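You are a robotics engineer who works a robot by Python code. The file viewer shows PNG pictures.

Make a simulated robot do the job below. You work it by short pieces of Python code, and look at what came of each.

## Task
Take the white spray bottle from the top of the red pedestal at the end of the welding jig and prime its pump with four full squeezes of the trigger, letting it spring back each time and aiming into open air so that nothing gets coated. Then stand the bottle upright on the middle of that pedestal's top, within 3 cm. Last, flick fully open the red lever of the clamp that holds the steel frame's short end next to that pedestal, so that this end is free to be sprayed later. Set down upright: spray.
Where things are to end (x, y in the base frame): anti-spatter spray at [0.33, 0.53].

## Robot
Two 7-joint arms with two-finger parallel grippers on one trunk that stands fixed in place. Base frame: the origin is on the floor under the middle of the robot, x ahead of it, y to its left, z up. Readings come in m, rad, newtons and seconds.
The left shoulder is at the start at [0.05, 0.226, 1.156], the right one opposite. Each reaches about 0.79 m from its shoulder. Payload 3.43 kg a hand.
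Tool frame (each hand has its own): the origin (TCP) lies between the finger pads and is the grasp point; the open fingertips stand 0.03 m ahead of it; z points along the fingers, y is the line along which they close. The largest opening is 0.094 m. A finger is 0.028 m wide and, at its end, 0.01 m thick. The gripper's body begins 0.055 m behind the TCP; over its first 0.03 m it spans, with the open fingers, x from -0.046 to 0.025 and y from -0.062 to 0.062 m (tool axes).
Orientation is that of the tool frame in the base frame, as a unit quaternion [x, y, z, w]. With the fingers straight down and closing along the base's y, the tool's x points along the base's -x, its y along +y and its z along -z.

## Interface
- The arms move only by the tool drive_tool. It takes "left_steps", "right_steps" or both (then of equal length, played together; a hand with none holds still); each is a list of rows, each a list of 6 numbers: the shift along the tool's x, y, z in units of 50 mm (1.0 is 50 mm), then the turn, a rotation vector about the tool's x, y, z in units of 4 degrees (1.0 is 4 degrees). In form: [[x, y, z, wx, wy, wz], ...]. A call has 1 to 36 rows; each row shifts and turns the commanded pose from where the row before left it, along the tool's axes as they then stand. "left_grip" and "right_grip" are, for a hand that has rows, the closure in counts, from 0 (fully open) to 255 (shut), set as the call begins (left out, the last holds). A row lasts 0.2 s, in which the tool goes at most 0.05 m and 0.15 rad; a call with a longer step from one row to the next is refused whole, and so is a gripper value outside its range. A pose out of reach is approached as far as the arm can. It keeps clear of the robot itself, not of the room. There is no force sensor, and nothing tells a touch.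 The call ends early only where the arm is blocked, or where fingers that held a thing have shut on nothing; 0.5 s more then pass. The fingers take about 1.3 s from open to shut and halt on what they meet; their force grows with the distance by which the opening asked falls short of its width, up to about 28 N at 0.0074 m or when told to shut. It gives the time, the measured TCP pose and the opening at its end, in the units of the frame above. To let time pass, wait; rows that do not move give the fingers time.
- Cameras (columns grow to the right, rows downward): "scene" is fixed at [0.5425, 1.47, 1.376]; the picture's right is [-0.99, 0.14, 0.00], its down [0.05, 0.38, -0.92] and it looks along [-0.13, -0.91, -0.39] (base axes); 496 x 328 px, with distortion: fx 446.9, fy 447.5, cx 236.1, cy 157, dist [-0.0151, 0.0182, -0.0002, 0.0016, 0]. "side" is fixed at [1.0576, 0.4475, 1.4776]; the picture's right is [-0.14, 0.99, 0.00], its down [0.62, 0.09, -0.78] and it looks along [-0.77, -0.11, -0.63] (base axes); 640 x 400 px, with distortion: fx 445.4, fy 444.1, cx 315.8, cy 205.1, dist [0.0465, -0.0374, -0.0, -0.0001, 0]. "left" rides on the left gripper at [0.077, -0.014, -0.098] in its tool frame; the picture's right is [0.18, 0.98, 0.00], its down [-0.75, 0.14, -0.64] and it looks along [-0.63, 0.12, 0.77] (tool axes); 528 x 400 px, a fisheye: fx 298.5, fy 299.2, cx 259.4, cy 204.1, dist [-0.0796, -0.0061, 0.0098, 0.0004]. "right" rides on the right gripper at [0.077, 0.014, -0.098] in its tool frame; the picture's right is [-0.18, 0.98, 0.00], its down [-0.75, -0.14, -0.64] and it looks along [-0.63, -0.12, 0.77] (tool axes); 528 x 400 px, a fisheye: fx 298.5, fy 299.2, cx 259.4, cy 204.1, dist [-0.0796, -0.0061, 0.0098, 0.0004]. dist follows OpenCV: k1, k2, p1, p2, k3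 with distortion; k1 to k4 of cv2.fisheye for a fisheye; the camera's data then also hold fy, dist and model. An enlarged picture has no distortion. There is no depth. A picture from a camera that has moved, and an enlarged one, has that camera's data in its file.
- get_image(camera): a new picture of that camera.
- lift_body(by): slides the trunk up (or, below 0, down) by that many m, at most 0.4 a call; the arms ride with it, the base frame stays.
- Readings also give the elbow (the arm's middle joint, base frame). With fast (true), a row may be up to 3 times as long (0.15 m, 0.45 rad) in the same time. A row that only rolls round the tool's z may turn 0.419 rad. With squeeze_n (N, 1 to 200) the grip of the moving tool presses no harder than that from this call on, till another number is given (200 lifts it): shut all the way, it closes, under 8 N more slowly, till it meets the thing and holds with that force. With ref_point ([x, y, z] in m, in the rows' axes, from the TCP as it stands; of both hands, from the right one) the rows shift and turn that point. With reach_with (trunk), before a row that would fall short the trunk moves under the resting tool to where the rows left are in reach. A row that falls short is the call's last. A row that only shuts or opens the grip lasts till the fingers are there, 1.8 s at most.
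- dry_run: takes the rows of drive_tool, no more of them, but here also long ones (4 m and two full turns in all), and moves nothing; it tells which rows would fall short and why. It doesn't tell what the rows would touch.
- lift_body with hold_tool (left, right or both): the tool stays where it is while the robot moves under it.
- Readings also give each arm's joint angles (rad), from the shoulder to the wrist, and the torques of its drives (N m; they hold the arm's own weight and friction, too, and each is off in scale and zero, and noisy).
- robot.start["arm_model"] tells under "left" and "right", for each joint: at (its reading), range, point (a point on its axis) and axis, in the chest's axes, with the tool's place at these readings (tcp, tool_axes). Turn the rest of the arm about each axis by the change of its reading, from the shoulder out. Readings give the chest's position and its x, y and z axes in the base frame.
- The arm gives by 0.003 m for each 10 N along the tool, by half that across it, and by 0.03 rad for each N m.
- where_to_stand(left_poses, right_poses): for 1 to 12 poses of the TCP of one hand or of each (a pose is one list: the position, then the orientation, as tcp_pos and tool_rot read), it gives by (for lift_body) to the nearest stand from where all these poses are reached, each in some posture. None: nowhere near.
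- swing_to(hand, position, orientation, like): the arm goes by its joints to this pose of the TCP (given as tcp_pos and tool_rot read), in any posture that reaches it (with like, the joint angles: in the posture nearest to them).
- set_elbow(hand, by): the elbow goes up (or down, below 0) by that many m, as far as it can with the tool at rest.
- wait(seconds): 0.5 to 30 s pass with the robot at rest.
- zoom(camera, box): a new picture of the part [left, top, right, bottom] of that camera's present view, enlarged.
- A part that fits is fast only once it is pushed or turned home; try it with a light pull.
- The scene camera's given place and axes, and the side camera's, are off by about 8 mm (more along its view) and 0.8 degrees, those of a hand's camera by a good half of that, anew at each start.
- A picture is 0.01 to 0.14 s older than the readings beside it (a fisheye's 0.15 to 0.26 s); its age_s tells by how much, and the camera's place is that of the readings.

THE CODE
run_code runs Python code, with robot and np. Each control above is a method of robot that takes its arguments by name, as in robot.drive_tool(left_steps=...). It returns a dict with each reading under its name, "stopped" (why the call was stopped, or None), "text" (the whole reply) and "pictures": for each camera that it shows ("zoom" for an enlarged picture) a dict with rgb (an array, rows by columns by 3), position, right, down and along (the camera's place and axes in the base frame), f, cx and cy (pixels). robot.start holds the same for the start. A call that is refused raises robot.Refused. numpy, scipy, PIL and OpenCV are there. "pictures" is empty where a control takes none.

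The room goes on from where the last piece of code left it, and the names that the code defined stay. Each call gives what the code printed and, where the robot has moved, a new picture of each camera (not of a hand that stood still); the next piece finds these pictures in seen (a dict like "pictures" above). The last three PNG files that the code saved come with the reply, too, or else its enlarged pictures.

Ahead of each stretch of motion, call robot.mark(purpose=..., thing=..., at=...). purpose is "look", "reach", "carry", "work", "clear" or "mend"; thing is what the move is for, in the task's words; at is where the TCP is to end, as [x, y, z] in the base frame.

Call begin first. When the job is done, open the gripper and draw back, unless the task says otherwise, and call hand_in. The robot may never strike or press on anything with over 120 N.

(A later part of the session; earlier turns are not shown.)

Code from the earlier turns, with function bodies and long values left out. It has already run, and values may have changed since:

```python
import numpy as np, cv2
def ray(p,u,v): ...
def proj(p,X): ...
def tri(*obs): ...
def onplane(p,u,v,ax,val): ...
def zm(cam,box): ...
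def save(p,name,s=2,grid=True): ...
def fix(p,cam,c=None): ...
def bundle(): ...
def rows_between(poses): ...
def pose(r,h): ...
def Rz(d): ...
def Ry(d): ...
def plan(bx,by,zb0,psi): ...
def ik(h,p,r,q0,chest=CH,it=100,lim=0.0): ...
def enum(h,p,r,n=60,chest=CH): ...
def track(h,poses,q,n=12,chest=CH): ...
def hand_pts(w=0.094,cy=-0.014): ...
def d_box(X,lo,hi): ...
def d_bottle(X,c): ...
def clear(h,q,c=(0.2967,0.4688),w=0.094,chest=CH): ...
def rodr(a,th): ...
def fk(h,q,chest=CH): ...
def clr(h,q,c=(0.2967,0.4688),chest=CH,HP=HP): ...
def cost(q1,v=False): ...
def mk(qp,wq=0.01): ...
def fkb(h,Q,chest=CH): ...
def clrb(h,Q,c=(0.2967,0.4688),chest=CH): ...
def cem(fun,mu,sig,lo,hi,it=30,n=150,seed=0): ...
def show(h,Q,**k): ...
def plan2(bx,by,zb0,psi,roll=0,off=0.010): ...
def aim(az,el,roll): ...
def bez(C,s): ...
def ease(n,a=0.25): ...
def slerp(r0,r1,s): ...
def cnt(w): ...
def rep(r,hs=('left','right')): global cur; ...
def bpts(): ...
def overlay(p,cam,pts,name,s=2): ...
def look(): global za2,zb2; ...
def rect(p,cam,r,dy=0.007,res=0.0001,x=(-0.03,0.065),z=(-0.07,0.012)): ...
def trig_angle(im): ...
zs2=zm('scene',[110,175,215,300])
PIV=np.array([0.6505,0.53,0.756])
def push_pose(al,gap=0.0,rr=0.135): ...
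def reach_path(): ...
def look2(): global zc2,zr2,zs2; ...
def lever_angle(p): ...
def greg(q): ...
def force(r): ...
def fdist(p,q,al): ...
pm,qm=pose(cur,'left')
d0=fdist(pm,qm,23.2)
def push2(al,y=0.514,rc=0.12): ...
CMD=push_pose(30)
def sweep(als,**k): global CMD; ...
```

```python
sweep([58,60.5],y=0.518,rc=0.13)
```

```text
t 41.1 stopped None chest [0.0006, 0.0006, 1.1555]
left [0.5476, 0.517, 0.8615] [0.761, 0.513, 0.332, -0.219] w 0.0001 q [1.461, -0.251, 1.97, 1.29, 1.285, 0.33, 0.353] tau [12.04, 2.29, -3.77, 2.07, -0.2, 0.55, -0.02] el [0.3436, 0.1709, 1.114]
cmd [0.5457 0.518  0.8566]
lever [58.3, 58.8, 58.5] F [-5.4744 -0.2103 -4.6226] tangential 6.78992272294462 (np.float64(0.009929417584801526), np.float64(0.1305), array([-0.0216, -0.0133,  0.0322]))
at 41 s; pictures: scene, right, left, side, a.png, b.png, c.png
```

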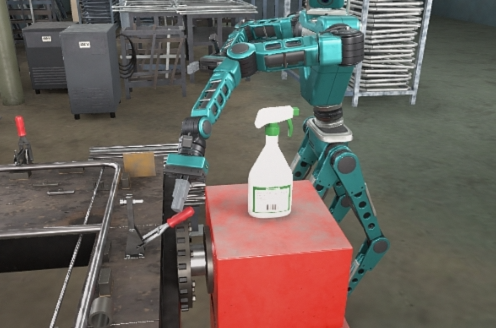

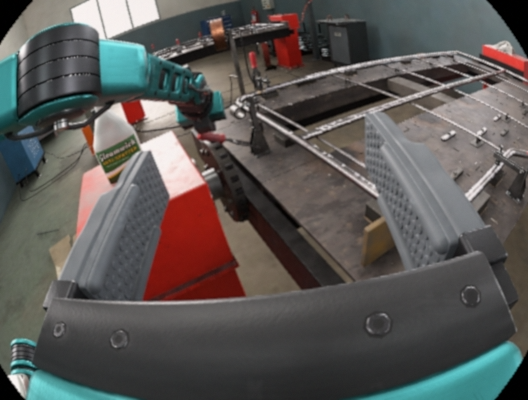

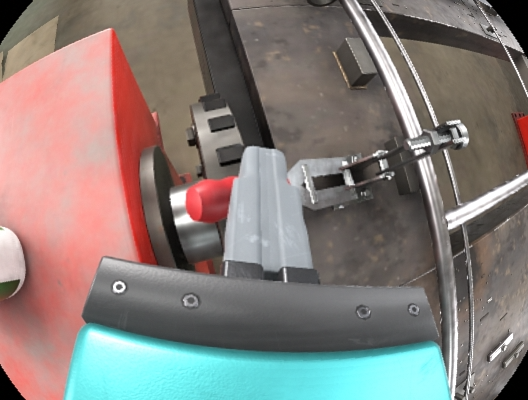

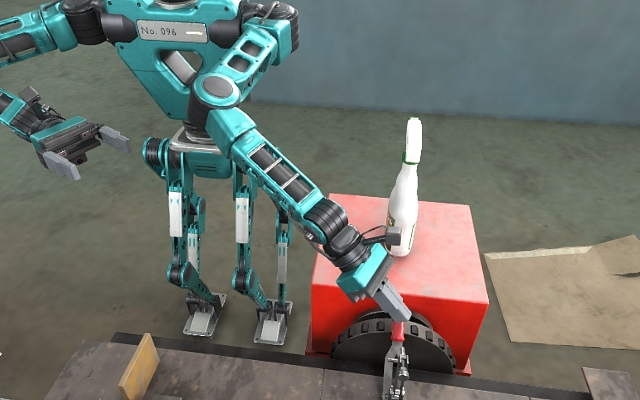

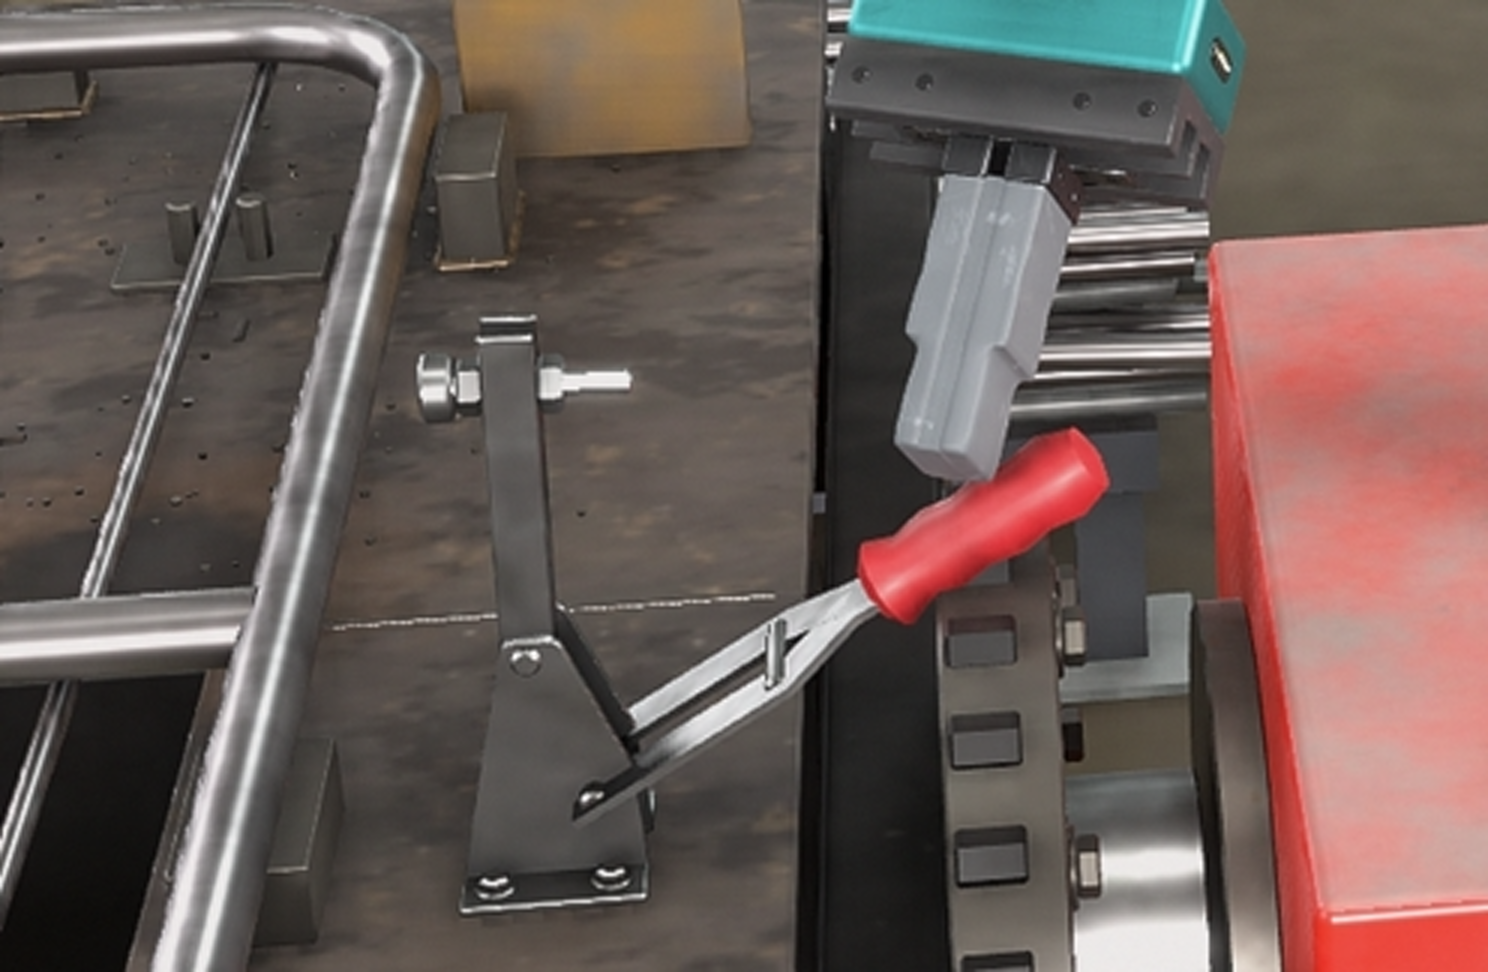

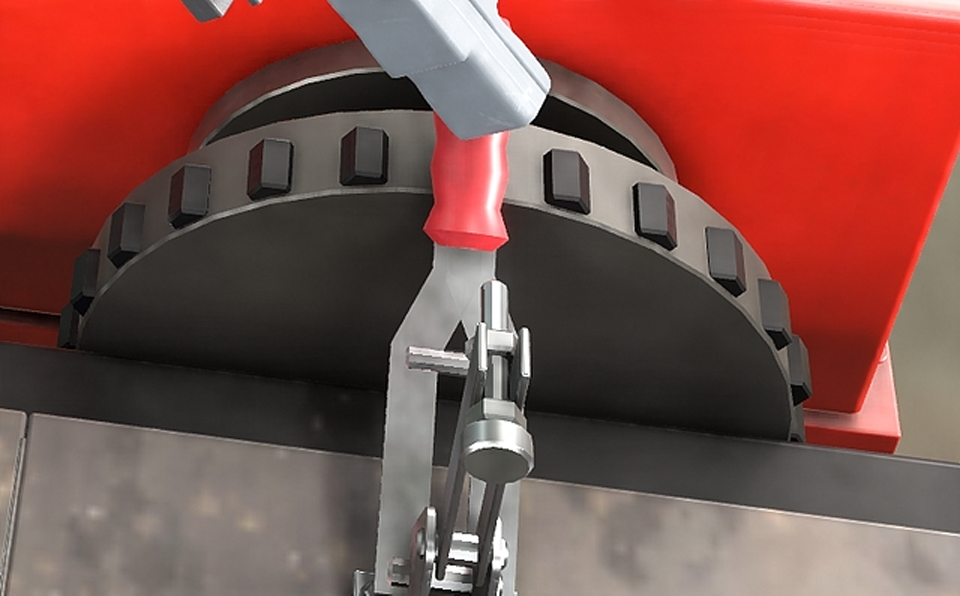

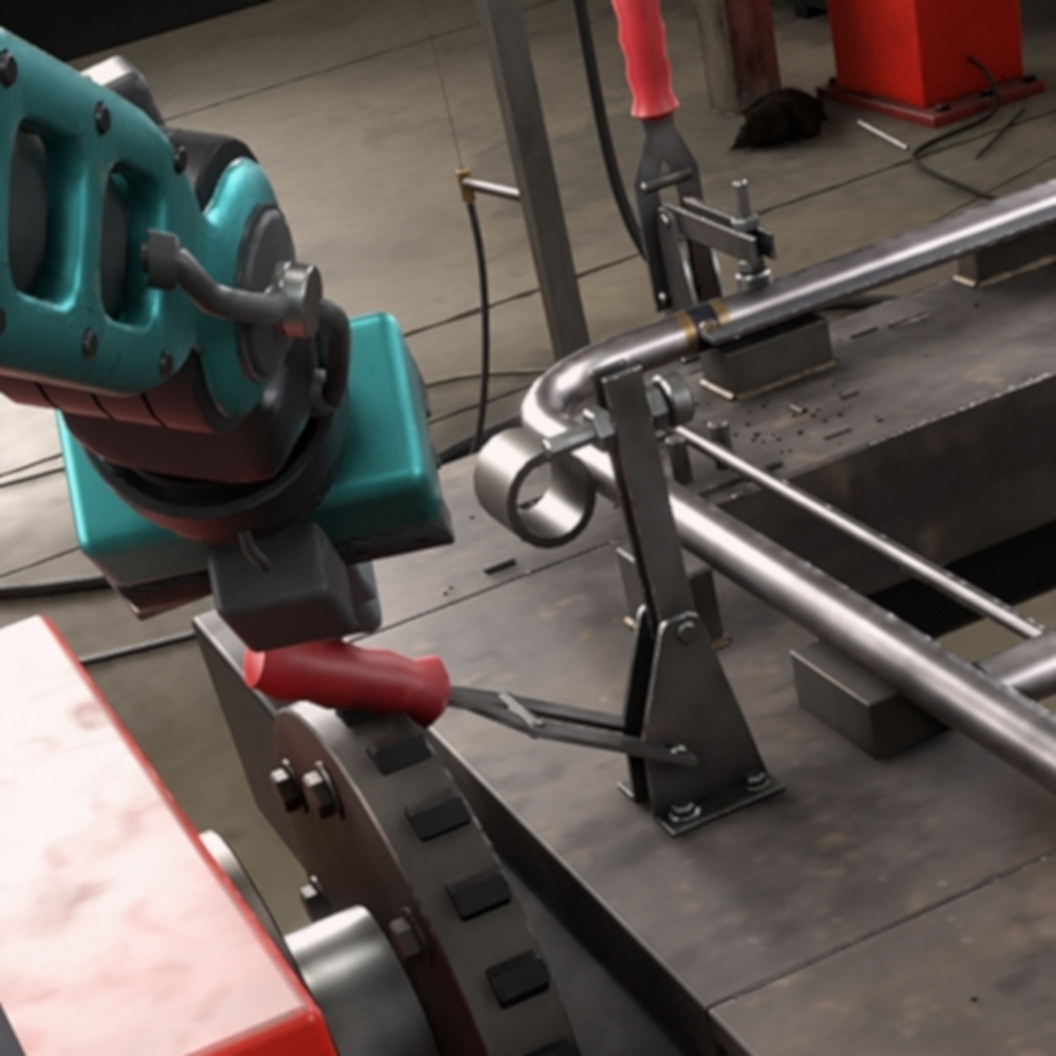

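```python
look2();print(lever_angle(zs2))
g=robot.get_image(camera='scene');print(g['text'],[k for k in g])
```

```text
[58.2, 58.8, 58.5]
taken ['stopped', 'text', 'taken', 'pictures']
at 41 s; pictures: a.png, b.png, c.png
```

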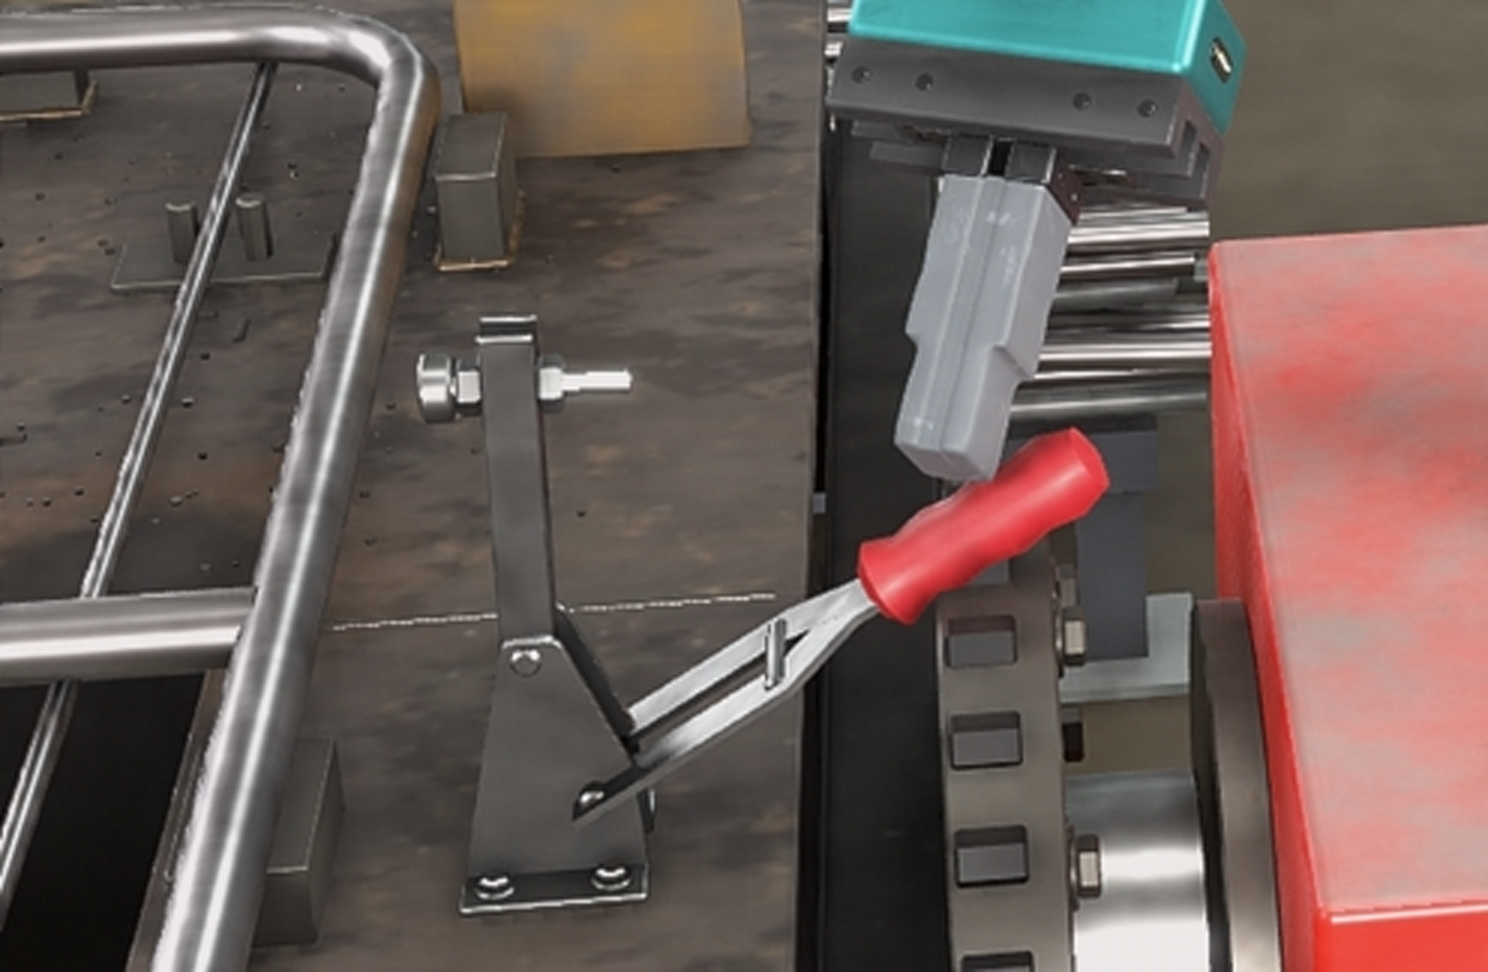

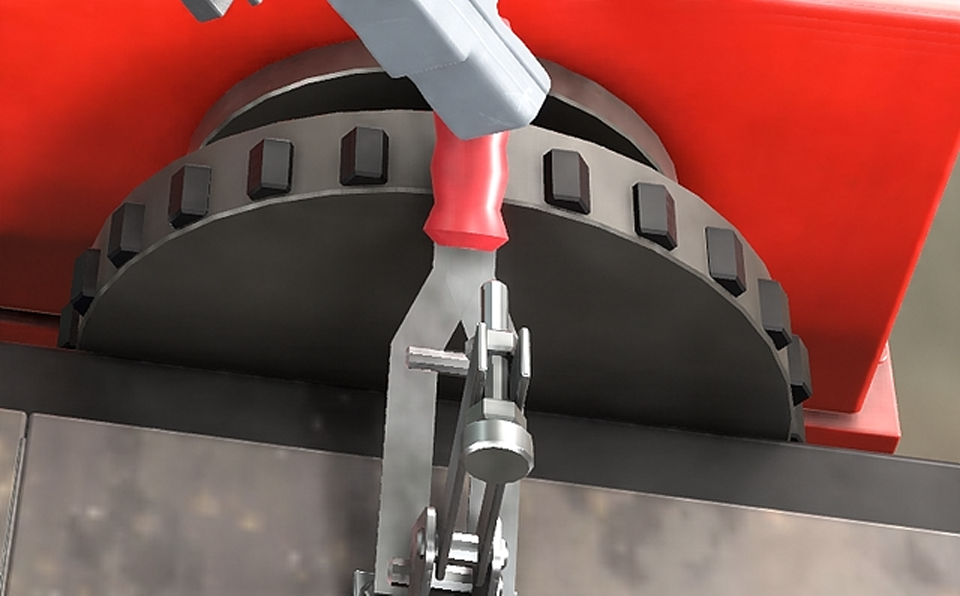

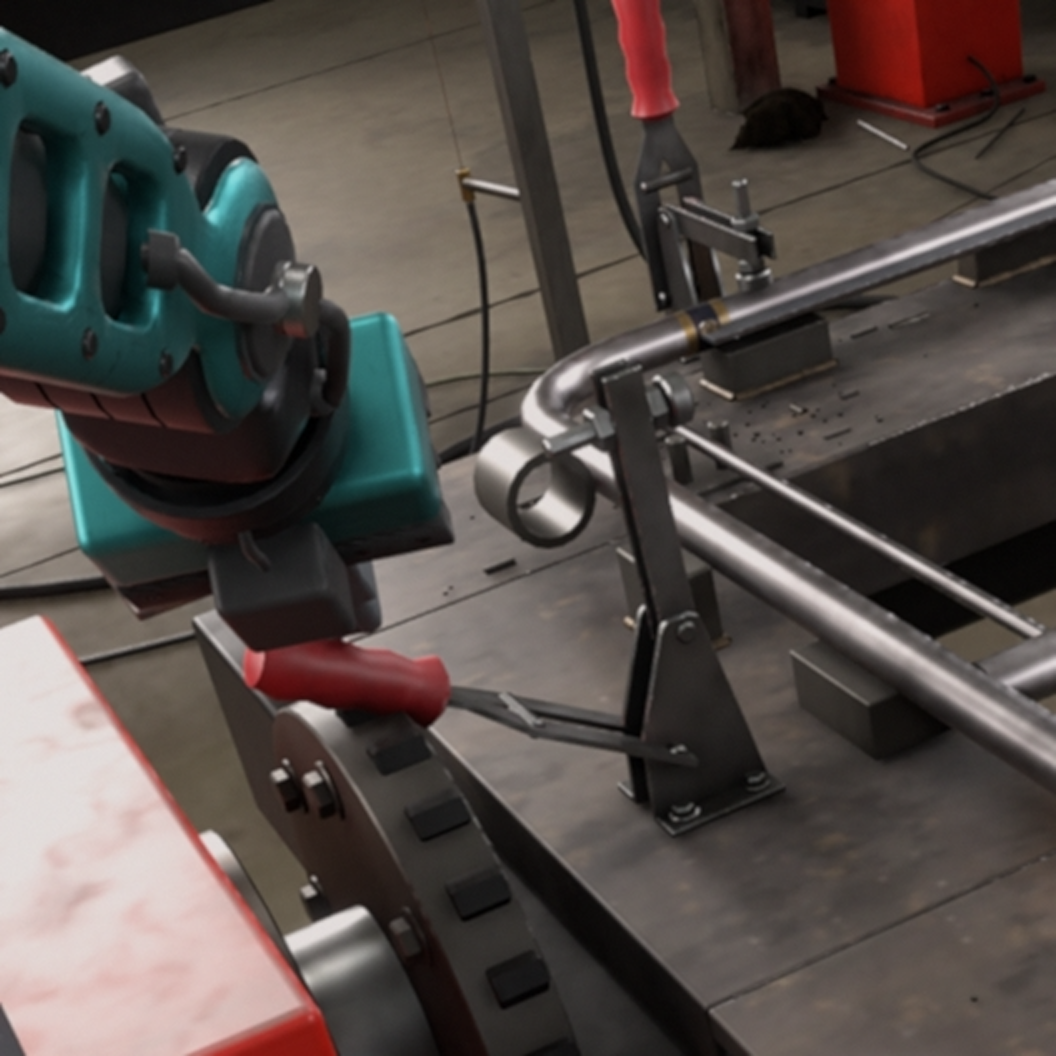

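```python
END=np.array([0.565,0.48,1.02])
W=[(bez([CMD[0],CMD[0]+[0.015,-0.012,0.07],END],s),CMD[1]) for s in(0,.12,.32,.55,.76,.92,1)]
rl=rows_between(W);d=robot.dry_run(left_steps=rl);print(d['text'])
if d['text'].startswith('every row'):
    robot.mark(purpose='clear',thing='red lever of the clamp',at=END.tolist())
    r=robot.drive_tool(left_steps=rl,left_grip=0);rep(r)
    look2();print(lever_angle(zs2))
    za2=zm('scene',[200,90,360,270]); zb2=zm('side',[300,105,500,315])
    c=[[0.33+dx,0.53+dy,0.812] for dx,dy in((.0535,0),(-.0535,0),(0,.029),(0,-.029))]+[[0.33,0.53,z] for z in(1.0,1.03)]
    overlay(za2,'scene',c,'b.png');overlay(zb2,'side',c,'c.png')
```

```text
every row is in reach
t 42.8 stopped None chest [-0.0001, 0.0017, 1.1562]
left [0.5647, 0.482, 1.0199] [0.761, 0.513, 0.33, -0.221] w 0.0935 q [1.731, -0.407, 1.836, 1.421, 1.127, 0.607, 0.363] tau [16.32, -0.19, -7.05, -1.71, -0.02, -0.63, 0.08] el [0.3341, 0.1238, 1.2004]
right [0.4379, -0.0315, 1.0488] [0.601, 0.373, 0.602, -0.37] w 0.0933 q [1.333, 0.967, -1.691, 2.145, -1.333, -0.215, -0.52] tau [13.29, 1.14, 4.9, 1.45, -0.11, -1.05, 0.09] el [0.2329, -0.4653, 1.1117]
[58.0, 57.9, 58.3]
at 43 s; pictures: scene, right, left, side, a.png, b.png, c.png
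```

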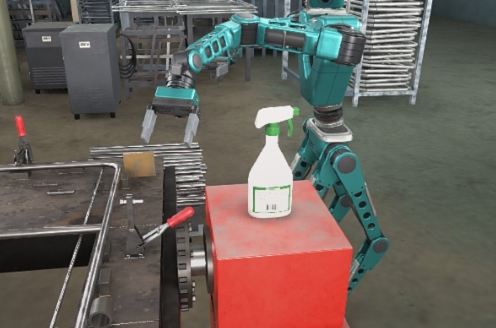

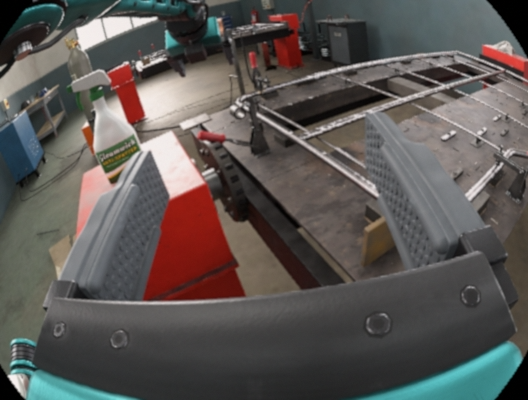

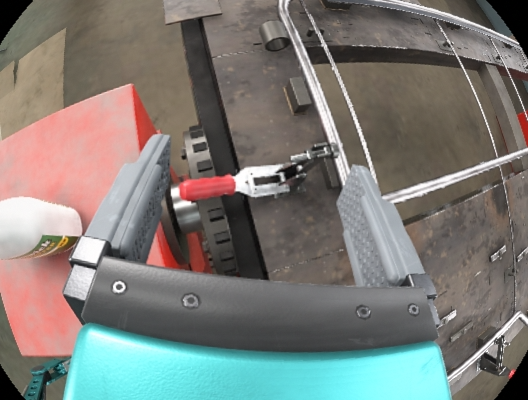

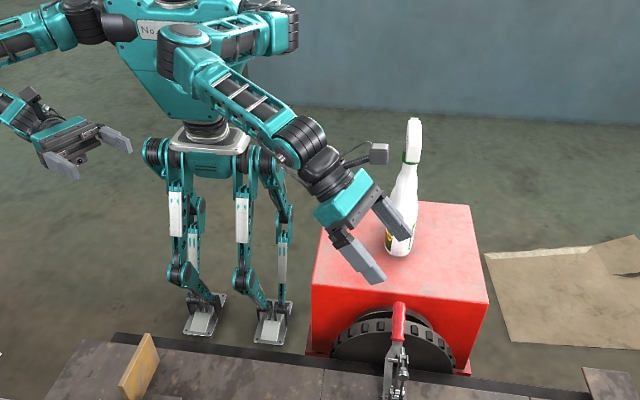

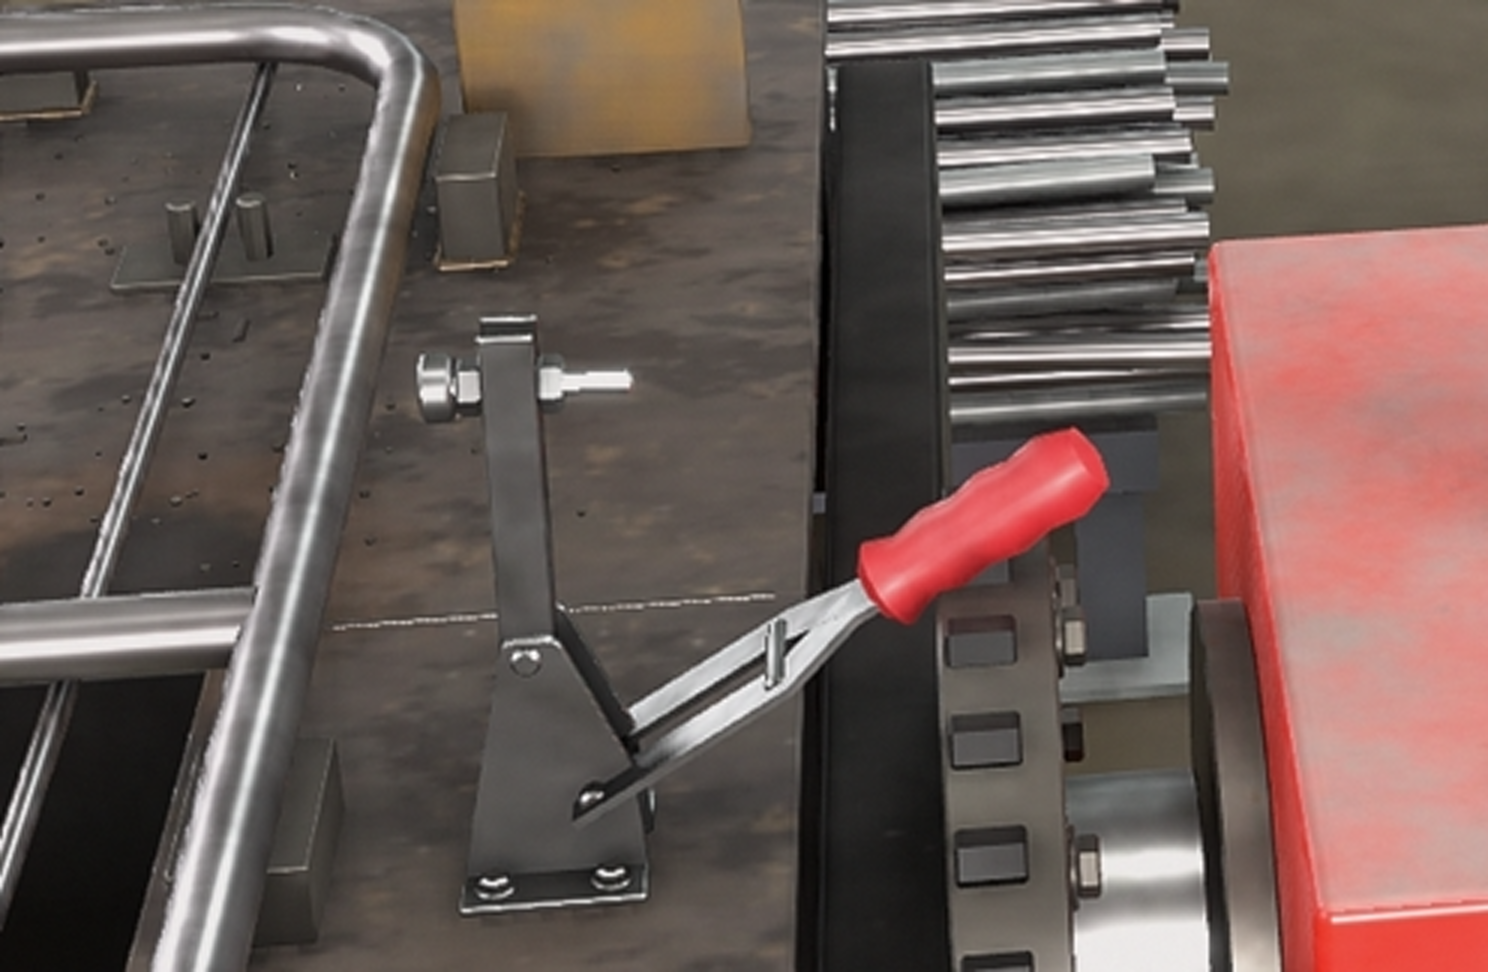

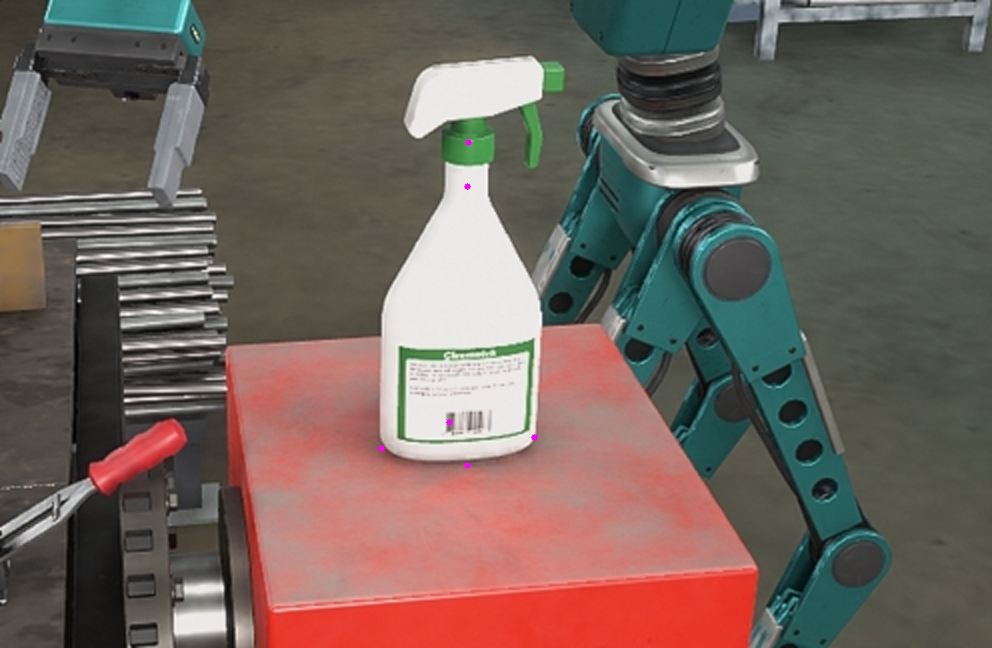

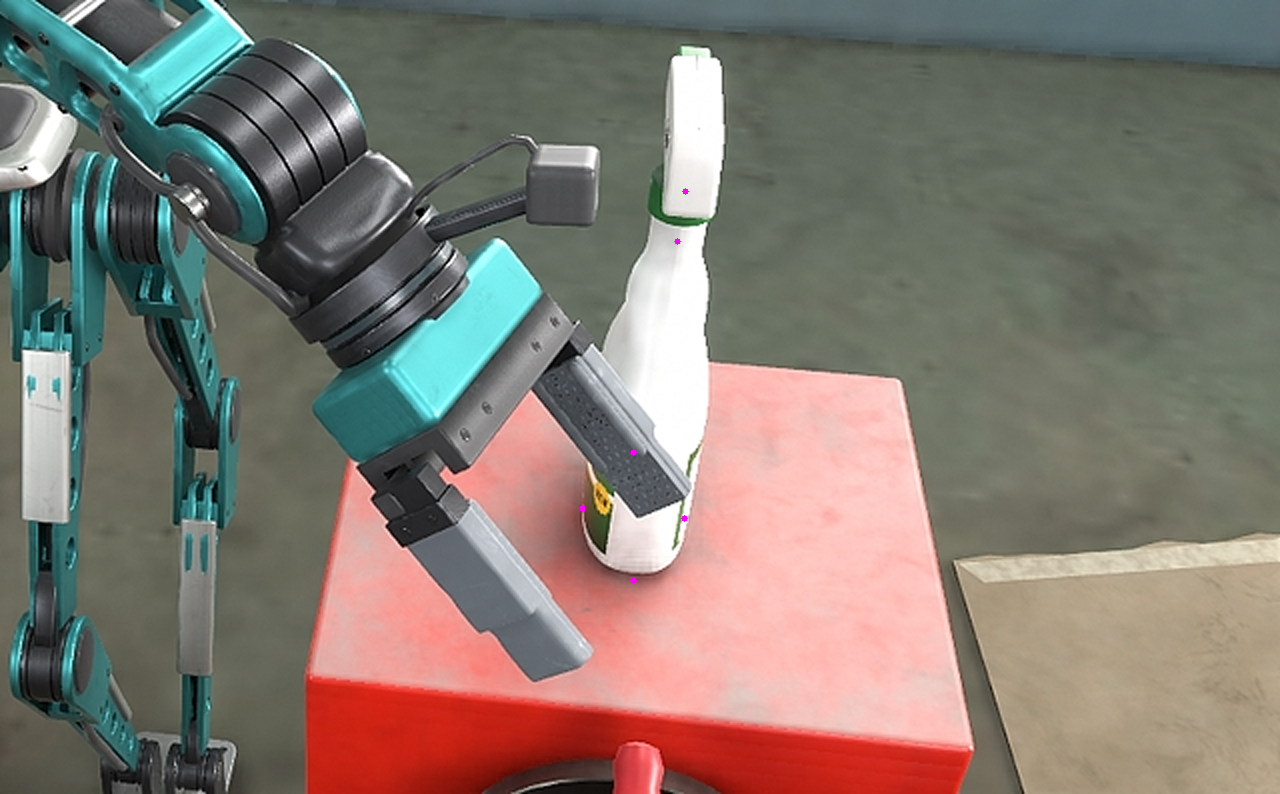

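Request:
hand_in()

```text
Handed in.
```

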